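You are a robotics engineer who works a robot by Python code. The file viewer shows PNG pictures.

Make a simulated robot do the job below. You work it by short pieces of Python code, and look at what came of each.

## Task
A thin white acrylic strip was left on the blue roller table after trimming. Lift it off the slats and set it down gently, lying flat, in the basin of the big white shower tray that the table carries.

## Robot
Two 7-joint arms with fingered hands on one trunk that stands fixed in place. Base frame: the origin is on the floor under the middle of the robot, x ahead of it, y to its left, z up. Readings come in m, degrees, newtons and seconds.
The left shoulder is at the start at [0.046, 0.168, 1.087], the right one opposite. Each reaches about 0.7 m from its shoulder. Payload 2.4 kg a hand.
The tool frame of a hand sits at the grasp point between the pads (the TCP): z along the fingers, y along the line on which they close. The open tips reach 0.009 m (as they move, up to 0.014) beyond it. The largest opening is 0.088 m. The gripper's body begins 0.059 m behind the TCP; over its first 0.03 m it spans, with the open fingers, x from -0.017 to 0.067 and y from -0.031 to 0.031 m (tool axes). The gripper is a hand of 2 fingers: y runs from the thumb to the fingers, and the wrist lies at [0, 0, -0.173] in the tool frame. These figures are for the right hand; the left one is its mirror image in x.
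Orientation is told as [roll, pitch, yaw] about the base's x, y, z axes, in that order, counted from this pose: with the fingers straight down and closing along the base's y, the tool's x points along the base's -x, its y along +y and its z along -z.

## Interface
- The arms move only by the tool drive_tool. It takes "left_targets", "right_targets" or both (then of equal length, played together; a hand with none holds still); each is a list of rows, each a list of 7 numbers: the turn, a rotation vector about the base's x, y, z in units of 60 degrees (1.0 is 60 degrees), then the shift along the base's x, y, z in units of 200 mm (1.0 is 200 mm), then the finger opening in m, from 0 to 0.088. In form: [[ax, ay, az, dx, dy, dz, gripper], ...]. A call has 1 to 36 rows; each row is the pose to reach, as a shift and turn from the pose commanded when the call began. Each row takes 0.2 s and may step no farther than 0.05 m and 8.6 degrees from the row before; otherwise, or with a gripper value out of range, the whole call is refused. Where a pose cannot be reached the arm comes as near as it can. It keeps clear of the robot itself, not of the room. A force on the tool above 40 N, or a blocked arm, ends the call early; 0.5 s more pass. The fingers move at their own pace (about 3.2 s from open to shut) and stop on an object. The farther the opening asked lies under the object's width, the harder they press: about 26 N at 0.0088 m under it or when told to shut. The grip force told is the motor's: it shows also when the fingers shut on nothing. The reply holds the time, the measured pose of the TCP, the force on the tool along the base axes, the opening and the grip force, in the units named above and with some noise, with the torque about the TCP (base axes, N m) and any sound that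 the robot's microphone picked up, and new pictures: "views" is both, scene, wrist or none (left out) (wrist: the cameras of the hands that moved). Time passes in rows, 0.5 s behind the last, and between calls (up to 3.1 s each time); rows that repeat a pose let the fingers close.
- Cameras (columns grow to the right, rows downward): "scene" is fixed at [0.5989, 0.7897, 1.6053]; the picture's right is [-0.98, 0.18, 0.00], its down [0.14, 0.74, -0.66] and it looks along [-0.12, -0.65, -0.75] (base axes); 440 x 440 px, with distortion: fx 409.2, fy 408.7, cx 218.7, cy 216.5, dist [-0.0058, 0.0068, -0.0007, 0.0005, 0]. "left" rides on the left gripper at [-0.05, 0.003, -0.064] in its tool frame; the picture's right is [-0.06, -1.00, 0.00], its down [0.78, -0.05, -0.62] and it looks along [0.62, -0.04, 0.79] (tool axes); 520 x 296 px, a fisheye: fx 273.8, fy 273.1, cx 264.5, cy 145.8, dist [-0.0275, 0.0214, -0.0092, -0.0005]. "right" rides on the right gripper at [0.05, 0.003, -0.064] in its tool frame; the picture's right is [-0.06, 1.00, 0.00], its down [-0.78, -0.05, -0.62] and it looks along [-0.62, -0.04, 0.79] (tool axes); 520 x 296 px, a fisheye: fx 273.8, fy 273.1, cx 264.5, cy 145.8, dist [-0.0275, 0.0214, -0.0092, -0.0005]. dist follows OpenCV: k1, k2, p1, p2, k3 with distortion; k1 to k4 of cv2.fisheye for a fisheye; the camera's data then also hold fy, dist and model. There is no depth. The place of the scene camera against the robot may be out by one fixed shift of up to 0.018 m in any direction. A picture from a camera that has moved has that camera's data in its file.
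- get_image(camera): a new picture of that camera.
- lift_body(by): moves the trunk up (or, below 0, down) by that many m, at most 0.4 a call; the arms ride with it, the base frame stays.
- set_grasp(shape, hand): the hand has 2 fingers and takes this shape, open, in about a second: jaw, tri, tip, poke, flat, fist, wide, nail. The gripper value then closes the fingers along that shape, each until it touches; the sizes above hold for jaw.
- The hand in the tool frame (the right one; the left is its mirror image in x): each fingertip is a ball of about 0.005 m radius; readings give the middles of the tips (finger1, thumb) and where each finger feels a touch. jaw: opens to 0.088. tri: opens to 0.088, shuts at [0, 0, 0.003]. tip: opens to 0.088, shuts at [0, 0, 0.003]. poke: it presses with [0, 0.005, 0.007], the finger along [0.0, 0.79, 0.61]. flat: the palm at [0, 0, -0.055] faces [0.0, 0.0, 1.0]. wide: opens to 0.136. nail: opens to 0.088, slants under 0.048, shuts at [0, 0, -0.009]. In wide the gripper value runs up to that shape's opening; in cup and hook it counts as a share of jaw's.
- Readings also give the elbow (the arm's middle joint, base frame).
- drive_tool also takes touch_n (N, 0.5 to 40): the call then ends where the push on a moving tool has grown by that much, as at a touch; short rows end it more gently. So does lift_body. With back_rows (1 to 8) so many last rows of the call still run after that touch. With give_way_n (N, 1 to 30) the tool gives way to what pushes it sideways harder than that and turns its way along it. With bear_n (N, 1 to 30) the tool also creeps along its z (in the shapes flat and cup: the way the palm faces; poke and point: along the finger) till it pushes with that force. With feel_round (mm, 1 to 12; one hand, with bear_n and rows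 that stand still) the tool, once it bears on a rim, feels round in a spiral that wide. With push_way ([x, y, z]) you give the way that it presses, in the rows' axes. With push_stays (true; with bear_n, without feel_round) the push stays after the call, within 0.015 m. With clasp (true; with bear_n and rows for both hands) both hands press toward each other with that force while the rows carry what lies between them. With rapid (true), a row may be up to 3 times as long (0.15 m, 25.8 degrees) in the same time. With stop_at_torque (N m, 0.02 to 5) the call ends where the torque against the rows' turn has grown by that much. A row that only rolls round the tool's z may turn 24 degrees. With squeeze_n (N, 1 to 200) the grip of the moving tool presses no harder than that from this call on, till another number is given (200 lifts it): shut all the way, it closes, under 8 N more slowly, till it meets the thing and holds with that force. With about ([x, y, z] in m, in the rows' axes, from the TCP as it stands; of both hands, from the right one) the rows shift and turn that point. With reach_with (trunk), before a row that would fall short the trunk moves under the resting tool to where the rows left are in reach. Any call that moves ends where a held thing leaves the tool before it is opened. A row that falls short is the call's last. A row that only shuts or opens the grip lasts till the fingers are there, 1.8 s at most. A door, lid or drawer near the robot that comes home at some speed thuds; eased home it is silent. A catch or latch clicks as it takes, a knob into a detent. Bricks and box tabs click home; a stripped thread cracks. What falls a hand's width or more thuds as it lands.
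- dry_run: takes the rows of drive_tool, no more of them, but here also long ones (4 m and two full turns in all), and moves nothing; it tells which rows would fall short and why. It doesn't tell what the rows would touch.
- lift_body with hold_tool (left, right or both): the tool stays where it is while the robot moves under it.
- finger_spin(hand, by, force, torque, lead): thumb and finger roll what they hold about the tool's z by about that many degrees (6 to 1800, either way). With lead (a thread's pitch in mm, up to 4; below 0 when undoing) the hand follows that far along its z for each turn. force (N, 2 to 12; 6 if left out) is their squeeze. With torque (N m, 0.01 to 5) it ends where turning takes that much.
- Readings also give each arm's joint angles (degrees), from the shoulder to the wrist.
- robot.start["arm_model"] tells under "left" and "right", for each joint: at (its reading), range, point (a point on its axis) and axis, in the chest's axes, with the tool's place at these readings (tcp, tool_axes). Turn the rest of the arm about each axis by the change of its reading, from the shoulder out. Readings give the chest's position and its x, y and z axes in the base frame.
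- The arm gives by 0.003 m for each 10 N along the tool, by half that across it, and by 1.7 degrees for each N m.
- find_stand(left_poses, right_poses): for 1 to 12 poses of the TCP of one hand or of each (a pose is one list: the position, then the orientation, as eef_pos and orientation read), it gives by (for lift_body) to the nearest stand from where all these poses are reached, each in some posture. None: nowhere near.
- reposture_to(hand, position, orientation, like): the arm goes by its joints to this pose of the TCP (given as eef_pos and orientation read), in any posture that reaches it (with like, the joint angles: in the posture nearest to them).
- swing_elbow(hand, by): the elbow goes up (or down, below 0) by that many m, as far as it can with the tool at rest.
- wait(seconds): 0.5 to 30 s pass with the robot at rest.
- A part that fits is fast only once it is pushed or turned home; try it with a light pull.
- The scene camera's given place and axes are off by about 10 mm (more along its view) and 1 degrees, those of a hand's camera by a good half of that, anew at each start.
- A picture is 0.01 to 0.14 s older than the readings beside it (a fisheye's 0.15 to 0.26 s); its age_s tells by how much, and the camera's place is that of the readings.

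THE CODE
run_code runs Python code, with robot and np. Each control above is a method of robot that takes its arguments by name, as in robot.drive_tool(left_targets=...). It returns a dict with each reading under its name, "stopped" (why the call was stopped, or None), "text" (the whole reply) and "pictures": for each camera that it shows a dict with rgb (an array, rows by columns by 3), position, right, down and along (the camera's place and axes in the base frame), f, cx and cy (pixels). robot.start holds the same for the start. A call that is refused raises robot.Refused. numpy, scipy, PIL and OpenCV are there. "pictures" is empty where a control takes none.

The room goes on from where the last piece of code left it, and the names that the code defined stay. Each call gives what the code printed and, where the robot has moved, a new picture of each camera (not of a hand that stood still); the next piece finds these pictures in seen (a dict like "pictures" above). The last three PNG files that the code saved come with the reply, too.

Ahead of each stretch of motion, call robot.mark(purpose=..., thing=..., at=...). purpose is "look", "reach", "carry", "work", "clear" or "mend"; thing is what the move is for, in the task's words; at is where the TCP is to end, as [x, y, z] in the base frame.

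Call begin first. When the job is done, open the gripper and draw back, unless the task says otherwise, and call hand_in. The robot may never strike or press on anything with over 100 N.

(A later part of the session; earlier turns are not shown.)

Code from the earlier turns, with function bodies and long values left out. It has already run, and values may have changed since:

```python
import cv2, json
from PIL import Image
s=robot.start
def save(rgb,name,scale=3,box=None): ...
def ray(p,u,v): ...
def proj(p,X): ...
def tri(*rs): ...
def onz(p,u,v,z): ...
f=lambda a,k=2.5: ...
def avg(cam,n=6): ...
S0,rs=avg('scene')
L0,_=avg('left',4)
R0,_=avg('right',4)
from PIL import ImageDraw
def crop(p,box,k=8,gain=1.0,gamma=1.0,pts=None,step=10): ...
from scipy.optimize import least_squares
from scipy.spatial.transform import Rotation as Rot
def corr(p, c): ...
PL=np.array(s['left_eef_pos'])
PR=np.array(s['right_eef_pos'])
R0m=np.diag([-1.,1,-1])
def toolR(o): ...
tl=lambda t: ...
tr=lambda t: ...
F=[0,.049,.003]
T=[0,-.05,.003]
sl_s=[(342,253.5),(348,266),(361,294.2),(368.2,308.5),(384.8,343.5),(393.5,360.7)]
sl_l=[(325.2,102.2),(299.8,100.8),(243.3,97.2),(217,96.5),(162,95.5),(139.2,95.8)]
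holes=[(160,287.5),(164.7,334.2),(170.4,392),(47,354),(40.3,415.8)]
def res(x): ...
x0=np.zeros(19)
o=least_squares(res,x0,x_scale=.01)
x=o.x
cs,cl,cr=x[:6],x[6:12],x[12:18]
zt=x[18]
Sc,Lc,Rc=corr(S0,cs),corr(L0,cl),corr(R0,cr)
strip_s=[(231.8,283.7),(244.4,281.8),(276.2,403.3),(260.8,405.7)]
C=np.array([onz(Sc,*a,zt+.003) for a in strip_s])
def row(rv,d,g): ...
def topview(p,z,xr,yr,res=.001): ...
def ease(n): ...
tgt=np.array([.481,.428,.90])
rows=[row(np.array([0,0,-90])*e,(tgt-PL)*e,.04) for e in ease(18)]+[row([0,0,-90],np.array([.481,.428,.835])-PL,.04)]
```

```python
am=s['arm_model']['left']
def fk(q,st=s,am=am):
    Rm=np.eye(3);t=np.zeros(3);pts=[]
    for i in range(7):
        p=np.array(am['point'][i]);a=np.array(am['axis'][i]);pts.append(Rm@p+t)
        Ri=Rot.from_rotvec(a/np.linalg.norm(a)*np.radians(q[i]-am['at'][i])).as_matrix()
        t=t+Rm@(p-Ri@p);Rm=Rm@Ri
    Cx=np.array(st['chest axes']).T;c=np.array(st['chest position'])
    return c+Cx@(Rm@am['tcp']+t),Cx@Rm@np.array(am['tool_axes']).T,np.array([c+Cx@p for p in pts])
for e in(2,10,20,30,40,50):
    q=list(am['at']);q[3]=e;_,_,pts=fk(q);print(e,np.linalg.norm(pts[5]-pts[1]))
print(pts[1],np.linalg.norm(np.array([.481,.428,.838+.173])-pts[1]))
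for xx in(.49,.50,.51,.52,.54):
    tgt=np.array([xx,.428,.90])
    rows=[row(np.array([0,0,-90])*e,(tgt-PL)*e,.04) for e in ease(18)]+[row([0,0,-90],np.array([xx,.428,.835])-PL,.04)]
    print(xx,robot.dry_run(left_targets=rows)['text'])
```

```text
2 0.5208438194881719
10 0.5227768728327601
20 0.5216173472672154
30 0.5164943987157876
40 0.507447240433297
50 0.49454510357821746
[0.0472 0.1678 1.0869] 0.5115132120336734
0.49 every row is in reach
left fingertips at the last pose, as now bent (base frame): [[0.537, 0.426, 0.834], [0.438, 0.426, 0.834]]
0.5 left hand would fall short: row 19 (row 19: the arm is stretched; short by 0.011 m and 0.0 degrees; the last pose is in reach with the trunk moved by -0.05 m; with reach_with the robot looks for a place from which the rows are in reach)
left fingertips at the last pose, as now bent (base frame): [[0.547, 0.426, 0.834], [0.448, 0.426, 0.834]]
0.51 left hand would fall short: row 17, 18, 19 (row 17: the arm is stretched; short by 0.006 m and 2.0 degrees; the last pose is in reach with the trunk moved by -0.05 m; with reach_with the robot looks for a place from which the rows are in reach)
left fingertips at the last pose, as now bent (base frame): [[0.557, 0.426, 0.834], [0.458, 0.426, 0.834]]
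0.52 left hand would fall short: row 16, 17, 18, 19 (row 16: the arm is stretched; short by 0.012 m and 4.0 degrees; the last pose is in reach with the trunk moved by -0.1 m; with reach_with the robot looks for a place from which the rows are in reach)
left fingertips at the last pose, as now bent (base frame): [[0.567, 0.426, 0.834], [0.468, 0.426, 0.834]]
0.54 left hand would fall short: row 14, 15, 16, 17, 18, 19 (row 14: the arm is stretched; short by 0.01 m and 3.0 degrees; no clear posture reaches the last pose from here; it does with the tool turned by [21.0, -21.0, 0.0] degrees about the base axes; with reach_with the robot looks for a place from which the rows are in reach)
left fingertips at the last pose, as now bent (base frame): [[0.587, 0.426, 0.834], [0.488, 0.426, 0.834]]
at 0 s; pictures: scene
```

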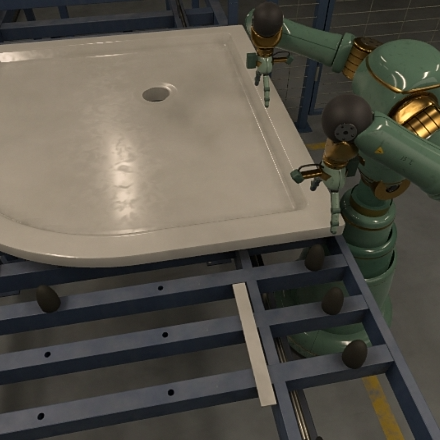

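```python
robot.mark(purpose="reach",thing="white acrylic strip",at=[.481,.428,.843])
r=robot.set_grasp(shape="nail",hand="left")
r=robot.lift_body(by=-0.06)
print(r['text'])
P=np.array(r['left_eef_pos'])
tgt=np.array([.481,.426,.89])
rows=[row(np.array([0,0,-90])*e,(tgt-P)*e,.04) for e in ease(18)]+[row([0,0,-90],np.array(t)-P,.04) for t in([.49,.428,.833],[.48,.428,.98],[.48,-.01,.98],[.48,-.01,.89])]
print(robot.dry_run(left_targets=rows)['text'])
```

```text
clock: 2.2
left_eef_pos: [0.3535, 0.3477, 1.0534]
left_orientation: [-0.2, 0.0, 0.0]
left_contact_force: [0.0, -0.4, -0.3]
left_wrist_torque: [0.0, -0.02, -0.02]
left_grip_width: 0.0881
left_grip_force: 0.1
left_shape: nail
left_fingertips: [[-0.0001, 0.049, 0.0028], [-0.0004, -0.0502, 0.003]]
left_joint angles: [149.9, 69.7, -112.3, 92.7, 109.0, -115.6, 113.8]
left_elbow: [0.1363, 0.4131, 1.111]
right_eef_pos: [0.3488, -0.0729, 1.0188]
right_orientation: [-0.2, 0.0, 0.0]
right_contact_force: [0.8, -0.1, -0.5]
right_wrist_torque: [-0.03, -0.03, 0.01]
right_grip_width: 0.0881
right_grip_force: 0.0
right_shape: jaw
right_fingertips: [[-0.0001, 0.0488, 0.0036], [0.0004, -0.0498, 0.0031]]
right_joint angles: [108.1, 32.4, -65.1, 108.9, 109.1, -115.2, -7.4]
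right_elbow: [0.2914, -0.2915, 1.0784]
trunk travel left (down, up): [-0.258, 0.592]
chest position: [0.0392, 0.0012, 1.0283]
chest axes: [[0.9894, -0.0002, -0.1455], [0.0, 1.0, -0.0009], [0.1455, 0.0009, 0.9894]]
every row is in reach
left fingertips at the last pose, as now bent (base frame): [[0.528, -0.011, 0.887], [0.429, -0.011, 0.887]]
at 2 s; pictures: scene, right, left
```

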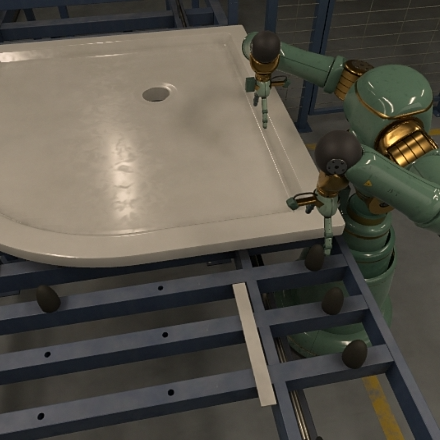

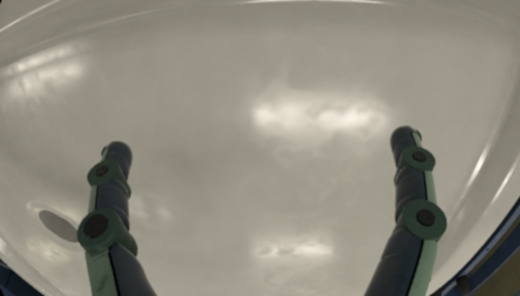

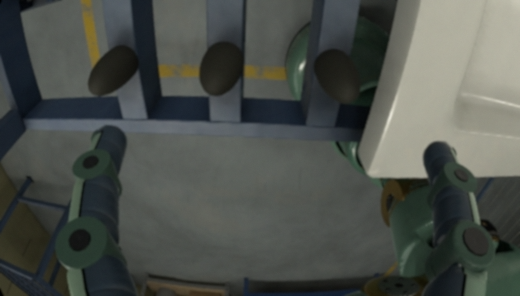

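```python
L1,_=avg('left',3);R1,_=avg('right',3);S1,_=avg('scene',3);r1=r
tgt=np.array([.481,.426,.885])
rows=[row(np.array([0,0,-90])*e,(tgt-P)*e,.088-(.088-.04)*min(1,(i+1)/14)) for i,e in enumerate(ease(18))]
r=robot.drive_tool(left_targets=rows);r2=r
print(r['text'])
L2,_=avg('left',4);S2,_=avg('scene',4)
crop(L2,(0,0,520,296),2,1.1,.9,pts=proj(corr(L2,cl),np.vstack([C,(C[0]+C[3])/2,(C[1]+C[2])/2])),step=20).save('a.png')
crop(S2,(190,230,320,420),6,1.3,.8).save('b.png')
```

```text
clock: 6.9
left_eef_pos: [0.4789, 0.4248, 0.886]
left_orientation: [-0.1, -0.2, -90.2]
left_contact_force: [-0.4, 0.1, 0.8]
left_wrist_torque: [0.0, 0.02, 0.02]
left_grip_width: 0.039
left_grip_force: 0.1
left_shape: nail
left_fingertips: [[0.0003, 0.0255, -0.0086], [0.0001, -0.0267, -0.0089]]
left_joint angles: [113.7, 54.6, -112.8, 51.1, 103.4, -87.8, -5.7]
left_elbow: [0.2269, 0.3736, 1.0616]
right_eef_pos: [0.3499, -0.0746, 1.0166]
right_orientation: [-0.2, 0.1, 0.0]
right_contact_force: [0.5, -0.1, -0.3]
right_wrist_torque: [0.02, 0.03, 0.01]
right_grip_width: 0.0881
right_grip_force: 0.1
right_shape: jaw
right_fingertips: [[-0.0001, 0.0488, 0.0036], [0.0004, -0.0498, 0.0031]]
right_joint angles: [108.0, 32.5, -65.1, 109.1, 109.1, -115.1, -7.3]
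right_elbow: [0.2911, -0.2957, 1.078]
left joints allow a turn about the tool's z of: [160.0, -180.0]
trunk travel left (down, up): [-0.258, 0.592]
chest position: [0.0397, 0.0012, 1.0285]
chest axes: [[0.9893, -0.0002, -0.1459], [0.0, 1.0, -0.001], [0.1459, 0.001, 0.9893]]
at 7 s; pictures: scene, left, a.png, b.png
```

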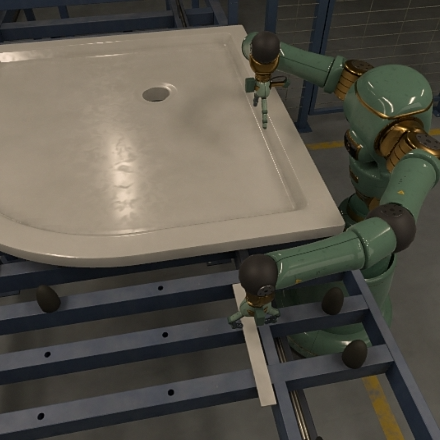

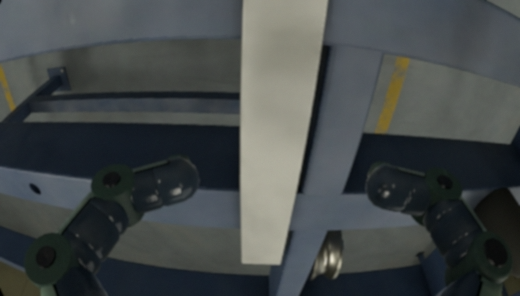

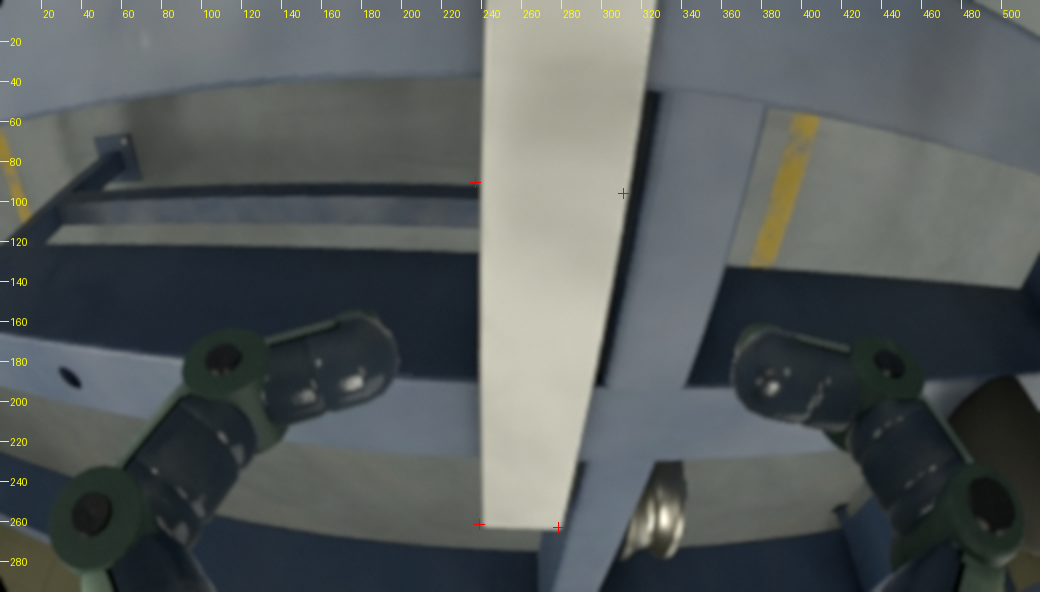

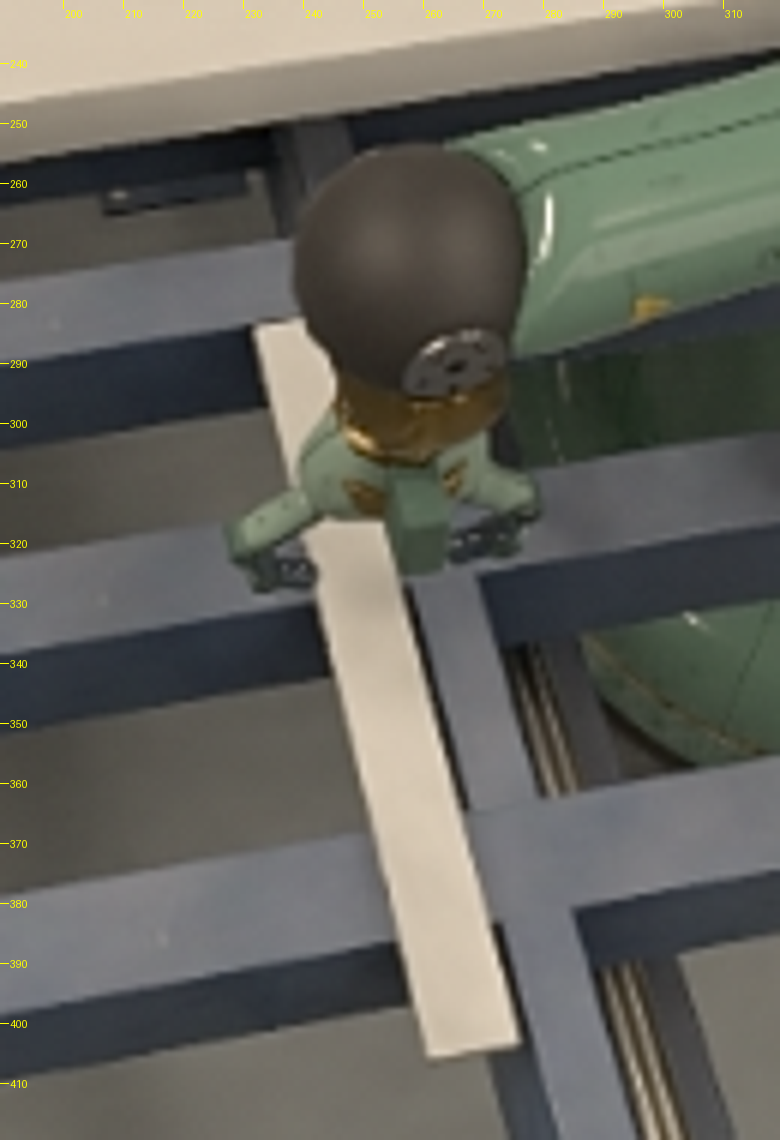

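```python
Lc2=corr(L2,cl)
for a,b in [((260.8,405.7),(241,263)),((276.2,403.3),(280,264)),((269.2,324.9),(382.5,51.5)),((279.7,362.3),(342.5,193)),((285.2,380.8),(327,230)),((257,326.8),(329.5,45))]:
    print(tri(ray(Sc,*a),ray(Lc2,*b)))
g=L2['rgb'].mean(2)
for v in (60,80,100,120,140,160,180):
    d=np.gradient(g[v-2:v+3].mean(0))
    i=230+np.argmax(d[230:250]);j=285+np.argmin(d[285:330])
    sub=lambda i:i+.5*(d[i-1]-d[i+1])/(d[i-1]-2*d[i]+d[i+1])
    k=j+2+np.argmax(d[j+2:j+12])
    a,b,c=onz(Lc2,sub(i),v,.844),onz(Lc2,sub(j),v,.844),onz(Lc2,sub(k),v,.841)
    print(v,a,b,(a+b)[0]/2,a[0]-b[0],c)
Pn=np.array(r['left_eef_pos']);Rn=toolR(r['left_orientation'])
tips=np.array([Pn+Rn@np.array(t) for t in r['left_fingertips']]);print(tips,proj(Lc2,tips),L2['position'])
crop(L2,(130,100,450,280),3,1.3,.7,pts=proj(Lc2,tips),step=20).save('a.png')
```

```text
(array([0.4949, 0.5579, 0.8451]), [np.float64(0.0006488184386966692), np.float64(0.0006488184386967452)])
(array([0.4671, 0.5587, 0.8446]), [np.float64(0.0004947530187354946), np.float64(0.0004947530187356173)])
(array([0.44  , 0.4076, 0.8412]), [np.float64(0.000940033685939091), np.float64(0.0009400336859390746)])
(array([0.4397, 0.4861, 0.8403]), [np.float64(3.0003082096263368e-05), np.float64(3.0003082096251384e-05)])
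(array([0.4398, 0.5218, 0.8398]), [np.float64(0.00038819924806917494), np.float64(0.0003881992480692482)])
(array([0.4639, 0.4075, 0.8435]), [np.float64(0.0010004347478126561), np.float64(0.0010004347478126143)])
60 [0.4937 0.4153 0.844 ] [0.4658 0.4135 0.844 ] 0.4797316883079307 0.027935679274000313 [0.4618 0.4141 0.841 ]
80 [0.4938 0.4233 0.844 ] [0.4658 0.4215 0.844 ] 0.47977601544237536 0.02794836258558192 [0.4619 0.4225 0.841 ]
100 [0.4938 0.4317 0.844 ] [0.4659 0.43   0.844 ] 0.4798549756777998 0.027978432466549907 [0.462  0.4313 0.841 ]
120 [0.4937 0.4408 0.844 ] [0.4658 0.4392 0.844 ] 0.47978830692051383 0.02790000742056309 [0.462  0.4409 0.841 ]
140 [0.494  0.4508 0.844 ] [0.4659 0.4493 0.844 ] 0.4799262523478458 0.028068481497538766 [0.4622 0.4513 0.841 ]
160 [0.494  0.4619 0.844 ] [0.466  0.4605 0.844 ] 0.47997212400147726 0.02803071612762753 [0.4622 0.4629 0.841 ]
180 [0.4941 0.4746 0.844 ] [0.466  0.4732 0.844 ] 0.48006544490051006 0.028153090977252604 [0.4622 0.476  0.841 ]
[[0.5044 0.425  0.8946]
 [0.4522 0.425  0.8949]] [[177.1277 180.8801]
 [398.8266 188.0792]] [0.4818 0.3758 0.9499]
at 7 s; pictures: a.png
```

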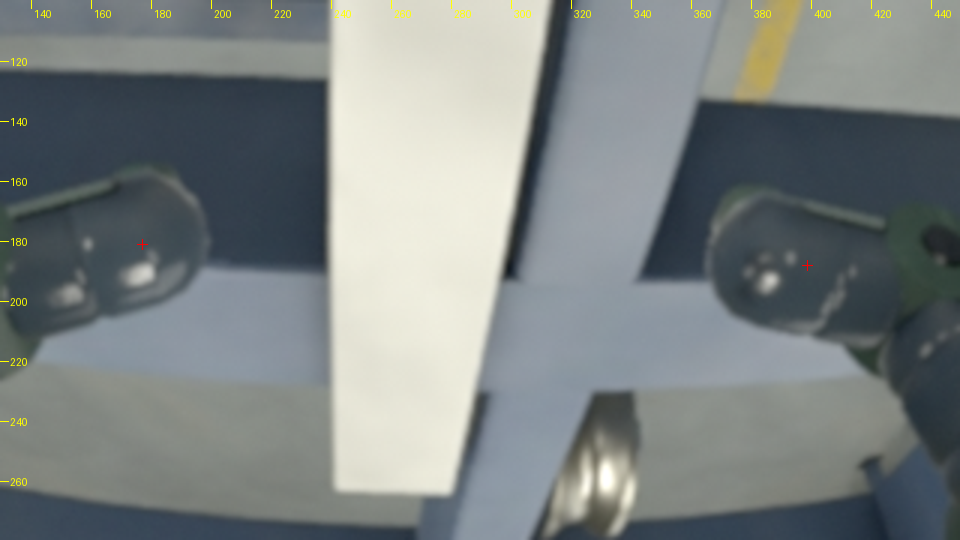

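```python
robot.mark(purpose="reach",thing="white acrylic strip",at=[.4795,.4275,.838])
dz=np.cumsum([.004,.005,.005,.005,.005,.005,.004,.004,.003,.002,.002]+[.001]*9)
rows=[row([0,0,0],[0,.002*min(1,z/.02),-z],.04) for z in dz]
r=robot.drive_tool(left_targets=rows,touch_n=2.0);r3=r
def show(r):
    print('\n'.join(l for l in r['text'].split('\n') if not l.startswith(('right_','chest axes','trunk'))));print('stopped:',r['stopped'])
show(r)
L3,_=avg('left',4)
crop(L3,(100,80,480,296),3,1.2,.7,step=20).save('a.png')
```

```text
clock: 11.3
left_eef_pos: [0.4797, 0.4268, 0.8359]
left_orientation: [0.0, -0.3, -90.1]
left_contact_force: [0.2, 0.1, 1.2]
left_wrist_torque: [-0.01, 0.03, 0.03]
left_grip_width: 0.0399
left_grip_force: 0.0
left_shape: nail
left_fingertips: [[0.0003, 0.0255, -0.0086], [0.0001, -0.0267, -0.0089]]
left_touch: [-, [0.0018, -0.0248, -0.0025]]
left_joint angles: [106.4, 54.7, -111.5, 50.6, 103.3, -81.7, -6.1]
left_elbow: [0.2306, 0.3743, 1.0433]
left joints allow a turn about the tool's z of: [160.0, -180.0]
chest position: [0.0397, 0.0011, 1.0285]
stopped in row 19 (left hand): the force on the tool changed by as much as was asked; the commanded pose now lies on the row's line, as far along as the tool got
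stopped: stopped in row 19 (left hand): the force on the tool changed by as much as was asked; the commanded pose now lies on the row's line, as far along as the tool got
at 11 s; pictures: scene, left, a.png
```

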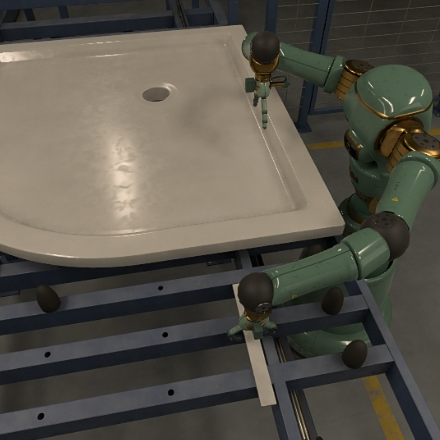

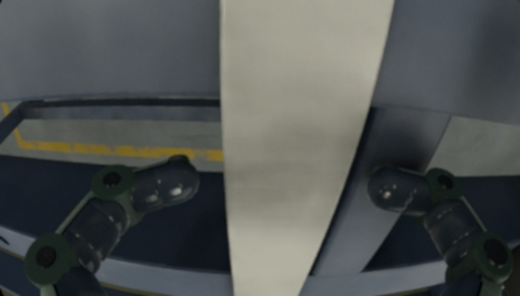

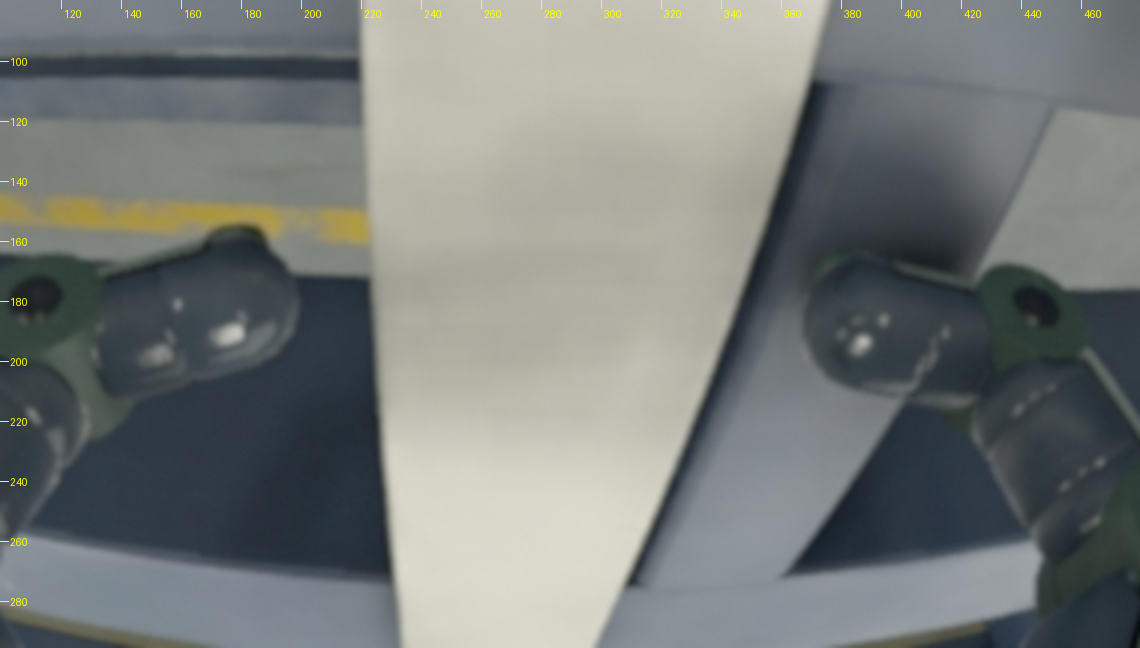

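```python
r=robot.drive_tool(left_targets=[row([0,0,0],[0,0,0],0.0)]*2,squeeze_n=5,bear_n=3);r4=r
show(r)
L4,_=avg('left',4)
crop(L4,(100,80,480,296),3,1.2,.7,step=20).save('a.png')
```

```text
clock: 13.5
left_eef_pos: [0.4799, 0.4259, 0.8353]
left_orientation: [-0.2, -0.2, -90.1]
left_contact_force: [0.4, -0.9, 2.7]
left_mean force: [0.48, 0.08, 2.38]
left_wrist_torque: [-0.02, 0.03, 0.01]
left_grip_width: 0.0234
left_grip_force: 5.0
left_shape: nail
left_fingertips: [[0.0003, 0.0158, -0.009], [0.0001, -0.0191, -0.0102]]
left_touch: [[0.0003, 0.0122, -0.0096], [-0.0001, -0.0165, -0.0081]]
left_joint angles: [106.2, 54.8, -111.4, 50.8, 103.3, -81.5, -6.0]
left_elbow: [0.2321, 0.3707, 1.0401]
left joints allow a turn about the tool's z of: [160.0, -180.0]
chest position: [0.0396, 0.0009, 1.0286]
stopped: None
at 14 s; pictures: scene, left, a.png
```

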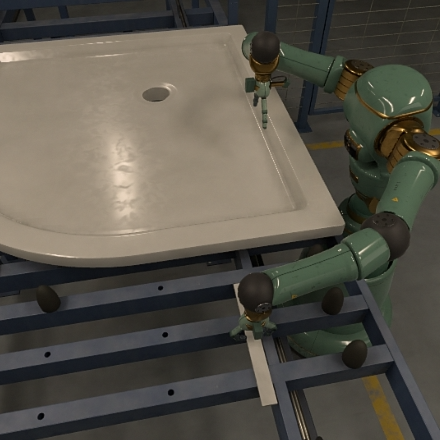

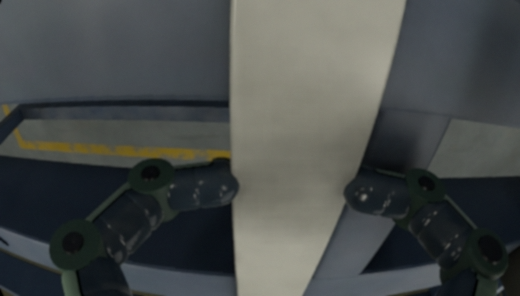

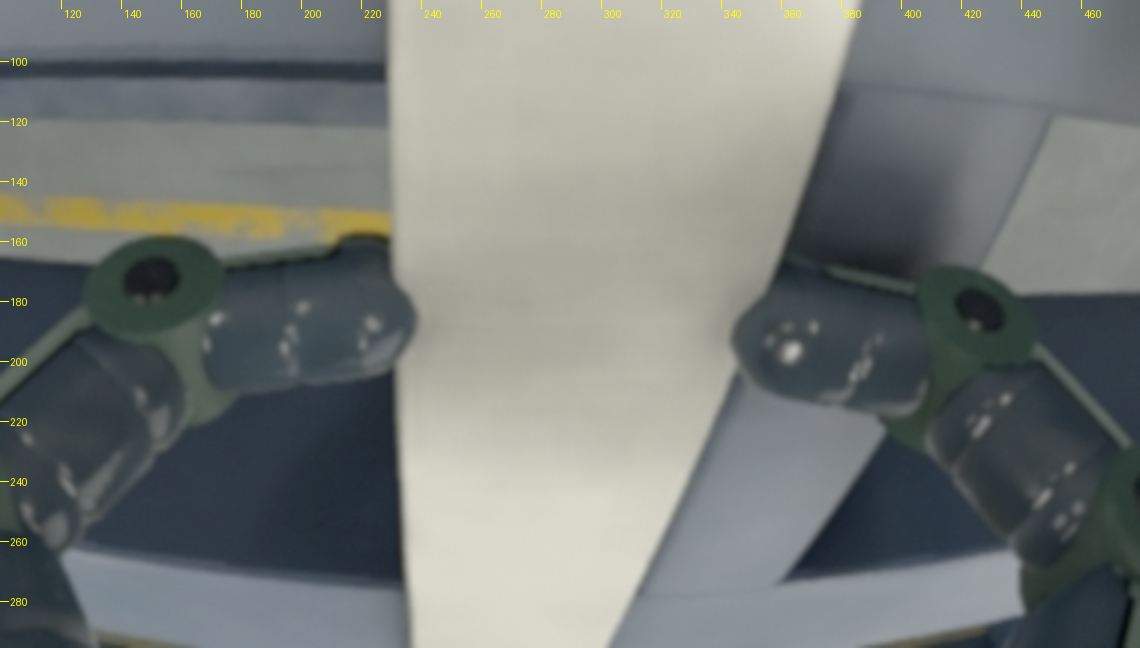

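```python
robot.mark(purpose="carry",thing="white acrylic strip",at=[.48,.426,.868])
r=robot.drive_tool(left_targets=[row([0,0,0],[0,0,z],0.0) for z in(.003,.009,.017,.025,.033)]);r5=r
show(r)
L5,_=avg('left',4);S5,_=avg('scene',4)
crop(L5,(100,0,480,296),3,1.2,.7,step=20).save('a.png')
crop(S5,(190,230,320,420),6,1.3,.8).save('b.png')
```

```text
clock: 14.9
left_eef_pos: [0.478, 0.4265, 0.8668]
left_orientation: [-0.1, -0.3, -90.1]
left_contact_force: [0.0, 0.5, -0.5]
left_wrist_torque: [0.01, 0.02, -0.02]
left_grip_width: 0.0216
left_grip_force: 5.1
left_shape: nail
left_fingertips: [[-0.0001, 0.0153, -0.0092], [-0.0008, -0.0189, -0.0082]]
left_touch: [[0.0016, 0.0122, -0.0067], [0.0, -0.0163, -0.0029]]
left_joint angles: [110.1, 55.2, -110.3, 51.0, 102.0, -86.1, -5.9]
left_elbow: [0.2292, 0.3736, 1.0528]
left joints allow a turn about the tool's z of: [160.0, -180.0]
chest position: [0.0395, 0.0011, 1.03]
stopped: None
at 15 s; pictures: scene, left, a.png, b.png
```

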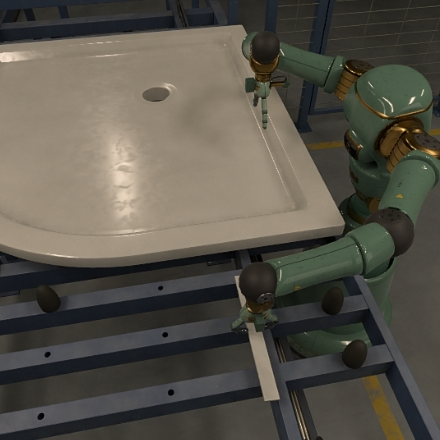

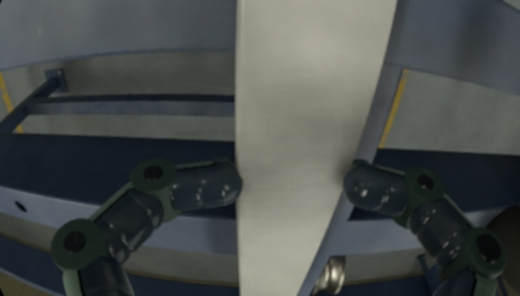

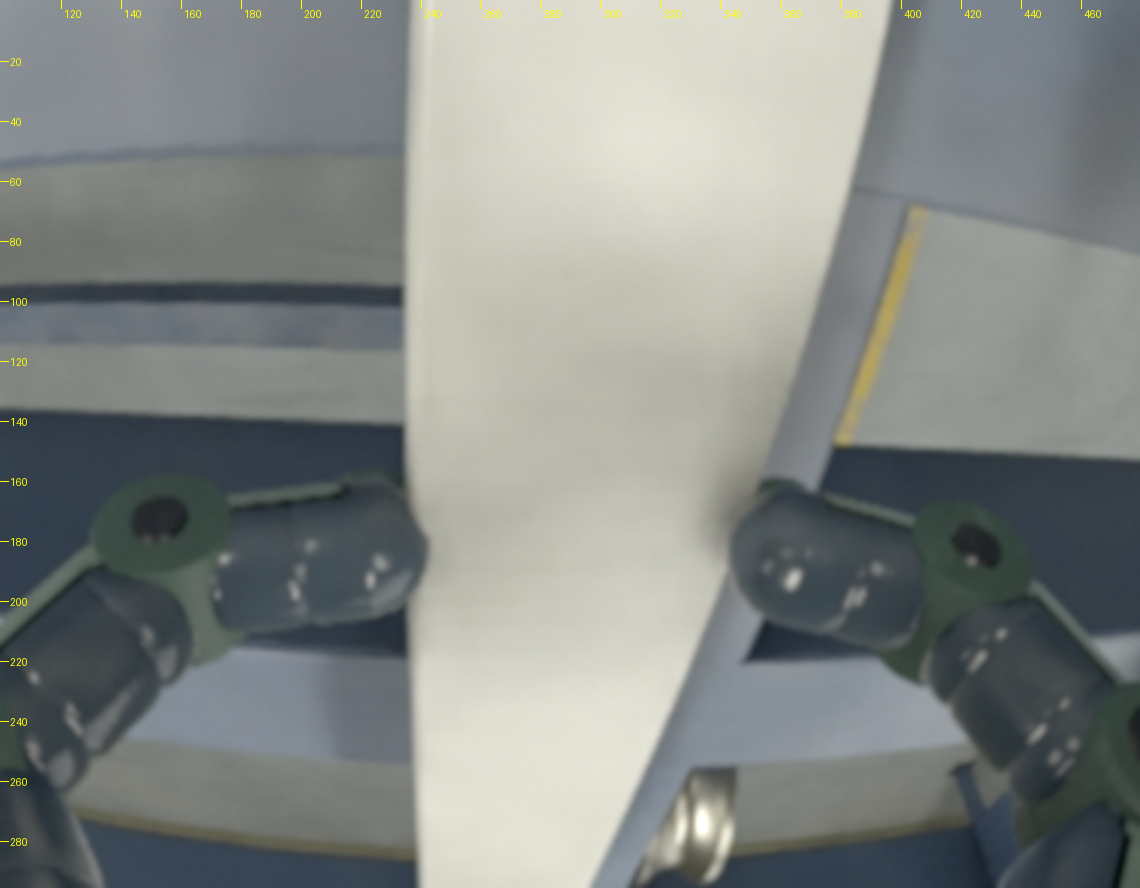

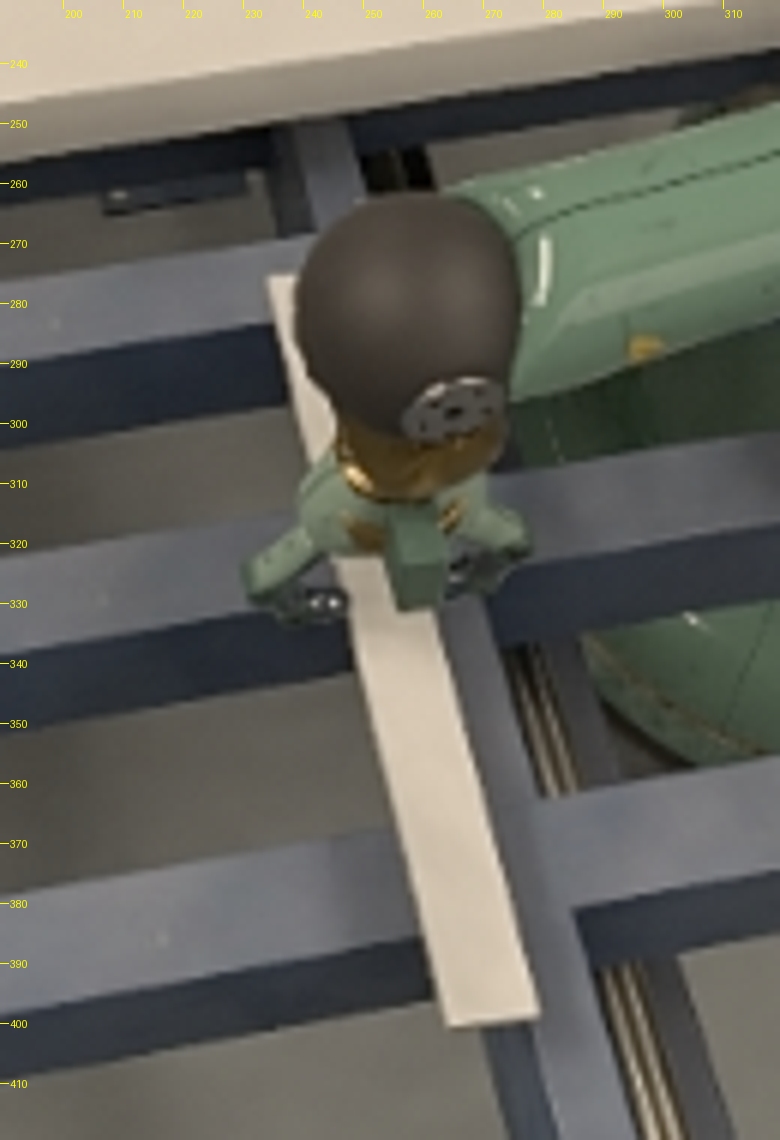

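```python
for z in(.866,.870,.874,.878):
    a,b,c=onz(Sc,234,275.3,z),onz(Sc,263.7,400.3,z),onz(Sc,279.2,399,z)
    print(z,a,b,c,np.linalg.norm(a-b))
print('drain',tri(ray(Sc,*f((390,236))),ray(corr(R1,cr),60,225)))
print('traytop',tri(ray(Sc,344.7,223.5),ray(Lc,352.5,137),ray(corr(L1,cl),369,176)))
from scipy.interpolate import CubicSpline,PchipInterpolator
P=np.array(r['left_eef_pos'])
def path(W,n):
    W=np.array(W,float);sl=np.r_[0,np.cumsum(np.linalg.norm(np.diff(W,axis=0),axis=1))]
    return PchipInterpolator(sl,W)(ease(n)*sl[-1])
W=[P,[.478,.424,.93],[.478,.385,.975],[.478,.30,.988],[.478,.12,.988],[.478,.02,.975],[.478,-.005,.945]]
pp=path(W,32);print(pp,np.linalg.norm(np.diff(pp,axis=0),axis=1).max())
rows=[row([0,0,0],p-P,0.) for p in pp]
print(robot.dry_run(left_targets=rows+[row([0,0,0],np.array([.478,-.005,.885])-P,0.)])['text'])
L5b,_=avg('left',4);print(np.abs(L5b['rgb']-L5['rgb']).mean())
```

```text
0.866 [0.4885 0.2914 0.866 ] [0.4914 0.5563 0.866 ] [0.4644 0.5591 0.866 ] 0.264927234079271
0.87 [0.4891 0.2941 0.87  ] [0.4921 0.5575 0.87  ] [0.4652 0.5603 0.87  ] 0.2634926999437578
0.874 [0.4898 0.2967 0.874 ] [0.4927 0.5588 0.874 ] [0.466  0.5616 0.874 ] 0.26205816580824465
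0.878 [0.4904 0.2994 0.878 ] [0.4933 0.56   0.878 ] [0.4667 0.5628 0.878 ] 0.26062363167273145
drain (array([ 0.5984, -0.4393,  0.8881]), [np.float64(0.0022554761203831103), np.float64(0.002255476120383176)])
traytop (array([0.2372, 0.2527, 0.9387]), [np.float64(0.0007025759343890985), np.float64(0.0012217856949177867), np.float64(0.0005291299647649)])
[[ 0.478   0.4265  0.8685]
 [ 0.478   0.4265  0.8734]
 [ 0.478   0.4264  0.8812]
 [ 0.478   0.4262  0.8914]
 [ 0.478   0.4257  0.9035]
 [ 0.478   0.425   0.9171]
 [ 0.478   0.4238  0.9314]
 [ 0.478   0.417   0.9476]
 [ 0.478   0.4025  0.9641]
 [ 0.478   0.3851  0.975 ]
 [ 0.478   0.3662  0.9802]
 [ 0.478   0.3433  0.9846]
 [ 0.478   0.3184  0.9873]
 [ 0.478   0.2938  0.988 ]
 [ 0.478   0.2693  0.988 ]
 [ 0.478   0.2446  0.988 ]
 [ 0.478   0.2198  0.988 ]
 [ 0.478   0.1951  0.988 ]
 [ 0.478   0.1709  0.988 ]
 [ 0.478   0.1473  0.988 ]
 [ 0.478   0.1246  0.988 ]
 [ 0.478   0.1022  0.9876]
 [ 0.478   0.0802  0.9861]
 [ 0.478   0.0598  0.9836]
 [ 0.478   0.0421  0.9806]
 [ 0.478   0.0278  0.9773]
 [ 0.478   0.0168  0.9735]
 [ 0.478   0.0085  0.966 ]
 [ 0.478   0.0025  0.9576]
 [ 0.478  -0.0017  0.9507]
 [ 0.478  -0.0042  0.9464]
 [ 0.478  -0.005   0.945 ]] 0.02502605322983566
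every row is in reach
left fingertips at the last pose, as now bent (base frame): [[0.495, -0.005, 0.894], [0.461, -0.005, 0.893]]
1.8656071335758835
at 15 s; pictures: scene
```

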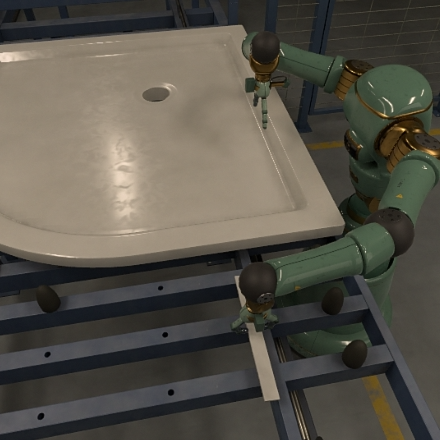

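```python
robot.mark(purpose="carry",thing="white acrylic strip",at=[.478,-.01,.895])
W=[P,[.478,.424,.93],[.478,.385,.975],[.478,.30,.985],[.478,.12,.985],[.478,.02,.970],[.478,-.01,.932]]
pp=path(W,34)
r=robot.drive_tool(left_targets=[row([0,0,0],p-P,0.) for p in pp]);r6=r
show(r)
L6,_=avg('left',4);S6,_=avg('scene',4);R6,_=avg('right',4)
crop(L6,(0,0,520,296),2,1.1,1,step=20).save('a.png')
crop(S6,(150,60,330,250),5,1.2,1).save('b.png')
crop(R6,(0,0,520,296),2,1.1,1,step=20).save('c.png')
```

```text
clock: 22.6
left_eef_pos: [0.4797, -0.0094, 0.933]
left_orientation: [-0.1, -0.1, -90.1]
left_contact_force: [-0.5, 0.2, -0.6]
left_wrist_torque: [-0.02, -0.01, -0.01]
left_grip_width: 0.0212
left_grip_force: 4.9
left_shape: nail
left_fingertips: [[0.0005, 0.0145, -0.008], [0.0002, -0.019, -0.0095]]
left_touch: [[0.0004, 0.0118, -0.0061], [-0.0003, -0.0156, -0.004]]
left_joint angles: [117.7, 8.9, -104.7, 67.8, 112.1, -86.9, 55.6]
left_elbow: [0.3139, 0.1845, 1.1124]
left joints allow a turn about the tool's z of: [230.0, -120.0]
chest position: [0.0402, -0.0004, 1.0275]
stopped: None
at 23 s; pictures: scene, left, a.png, b.png, c.png
```

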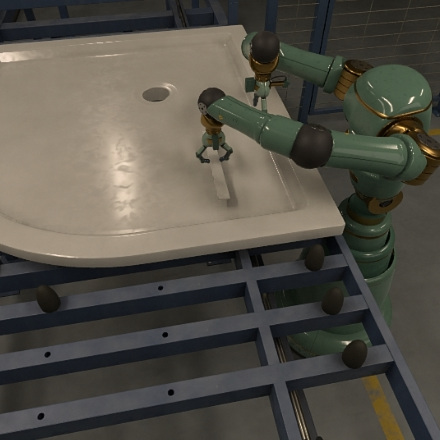

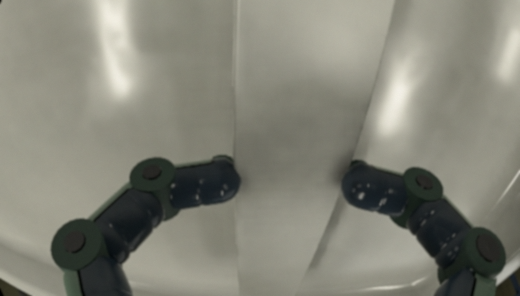

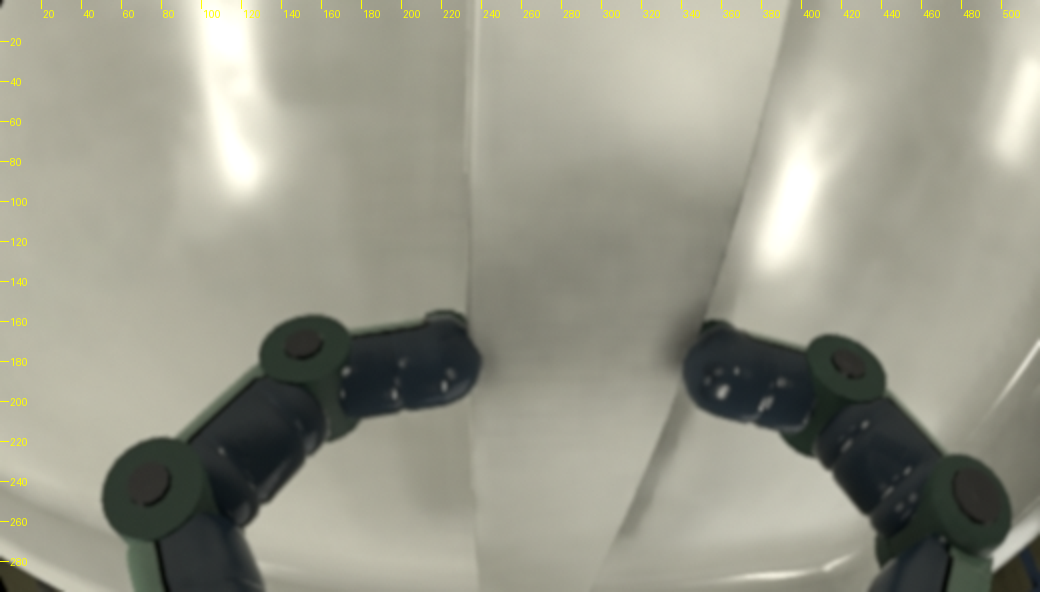

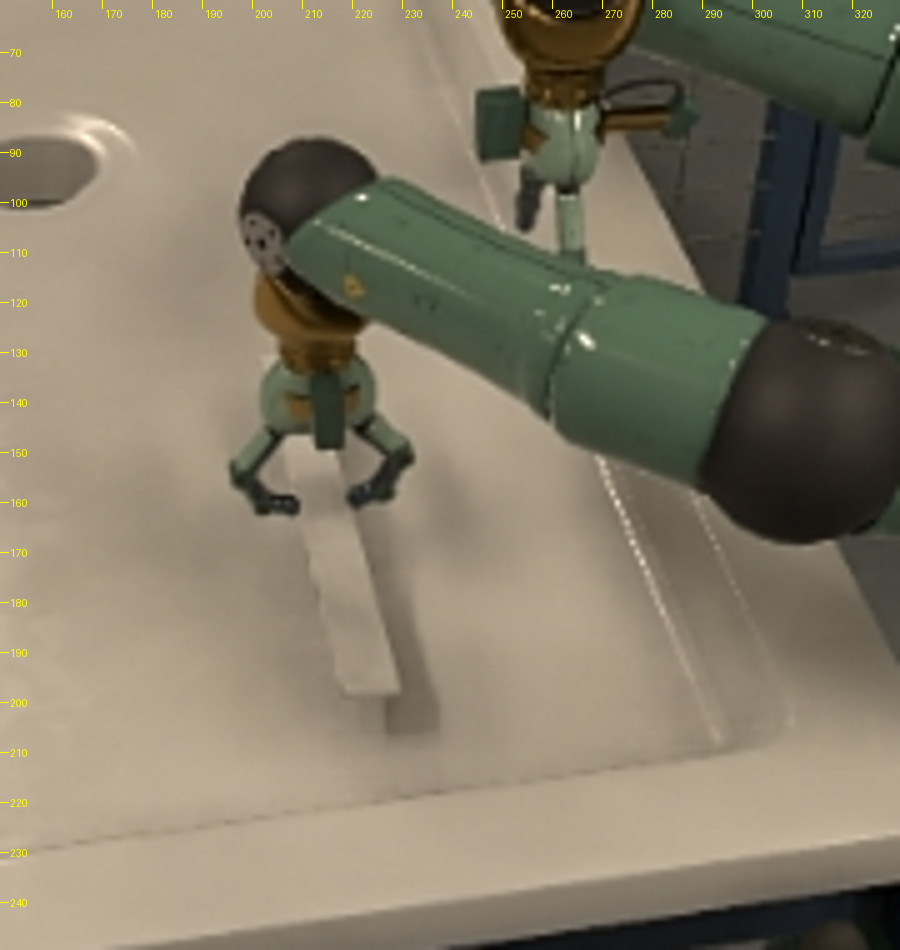

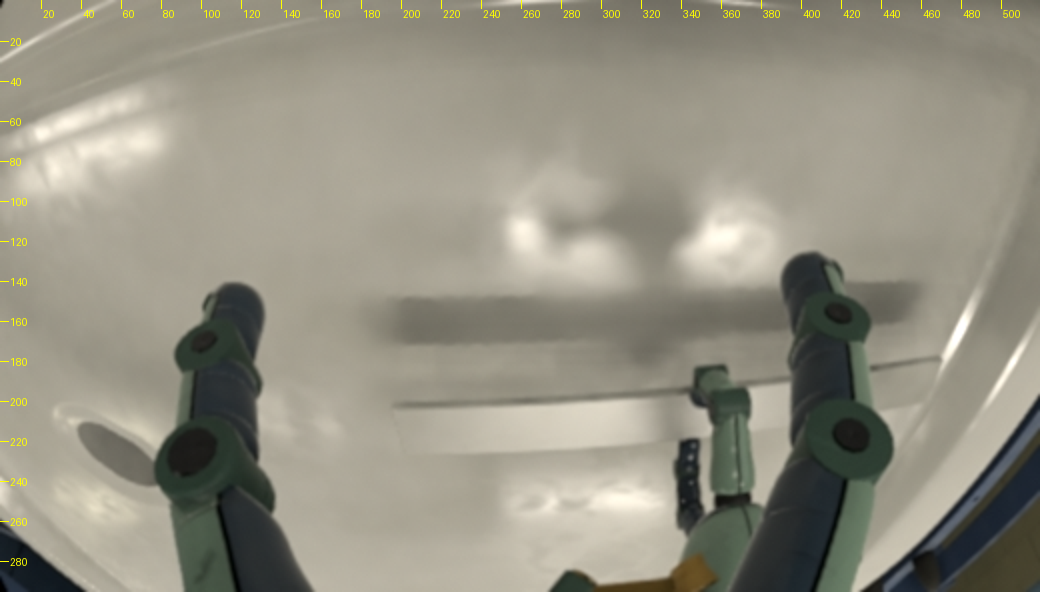

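```python
Rc6=corr(R6,cr)
print('shadow',tri(ray(Sc,237.3,206.2),ray(Rc6,459,141)))
print('end',tri(ray(Sc,229.5,198.2),ray(Rc6,469.5,178.5)))
for a in[(196,202),(469.5,178.5)]:
    o_,d_=ray(Rc6,*a);print(o_+d_*(.464-o_[0])/d_[0])
for a in[(478,165),(487,140)]: print('wall foot',onz(Rc6,*a,.9))
```

```text
shadow (array([0.4455, 0.119 , 0.8984]), [np.float64(0.0006513762417266794), np.float64(0.0006513762417267422)])
end (array([0.4659, 0.122 , 0.9326]), [np.float64(0.0010467558057074382), np.float64(0.0010467558057074293)])
[ 0.464 -0.138  0.939]
[0.464  0.1184 0.9353]
wall foot [0.4827 0.1673 0.9   ]
wall foot [0.4458 0.1621 0.9   ]
at 23 s; pictures: none, as the robot has not moved
```

```python
robot.mark(purpose="carry",thing="white acrylic strip",at=[.479,-.01,.894])
dz=np.cumsum([.003,.005,.005,.005,.004,.004,.003,.002,.002]+[.001]*16)
r=robot.drive_tool(left_targets=[row([0,0,0],[0,0,-z],0.) for z in dz],touch_n=1.5);r7=r
show(r)
L7,_=avg('left',4);S7,_=avg('scene',4);R7,_=avg('right',4)
crop(L7,(0,0,520,296),2,1.1,1,step=20).save('a.png')
crop(S7,(150,60,330,250),5,1.2,1).save('b.png')
crop(R7,(160,80,500,260),4,1.1,1,step=20).save('c.png')
```

```text
clock: 25.4
left_eef_pos: [0.4812, -0.0111, 0.8993]
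left_orientation: [-0.2, -0.1, -90.2]
left_contact_force: [0.2, -0.9, -0.4]
left_wrist_torque: [-0.02, -0.02, -0.02]
left_grip_width: 0.0214
left_grip_force: 5.2
left_shape: nail
left_fingertips: [[-0.0005, 0.0157, -0.0079], [0.0002, -0.019, -0.0095]]
left_touch: [[0.0002, 0.0127, -0.0062], [0.0004, -0.0149, -0.005]]
left_joint angles: [114.1, 9.2, -105.7, 69.4, 109.4, -83.5, 56.8]
left_elbow: [0.3176, 0.1821, 1.0942]
left joints allow a turn about the tool's z of: [230.0, -120.0]
chest position: [0.0402, -0.0004, 1.0275]
stopped in row 12 (left hand): the force on the tool changed by as much as was asked; the commanded pose now lies on the row's line, as far along as the tool got
stopped: stopped in row 12 (left hand): the force on the tool changed by as much as was asked; the commanded pose now lies on the row's line, as far along as the tool got
at 25 s; pictures: scene, left, a.png, b.png, c.png
```

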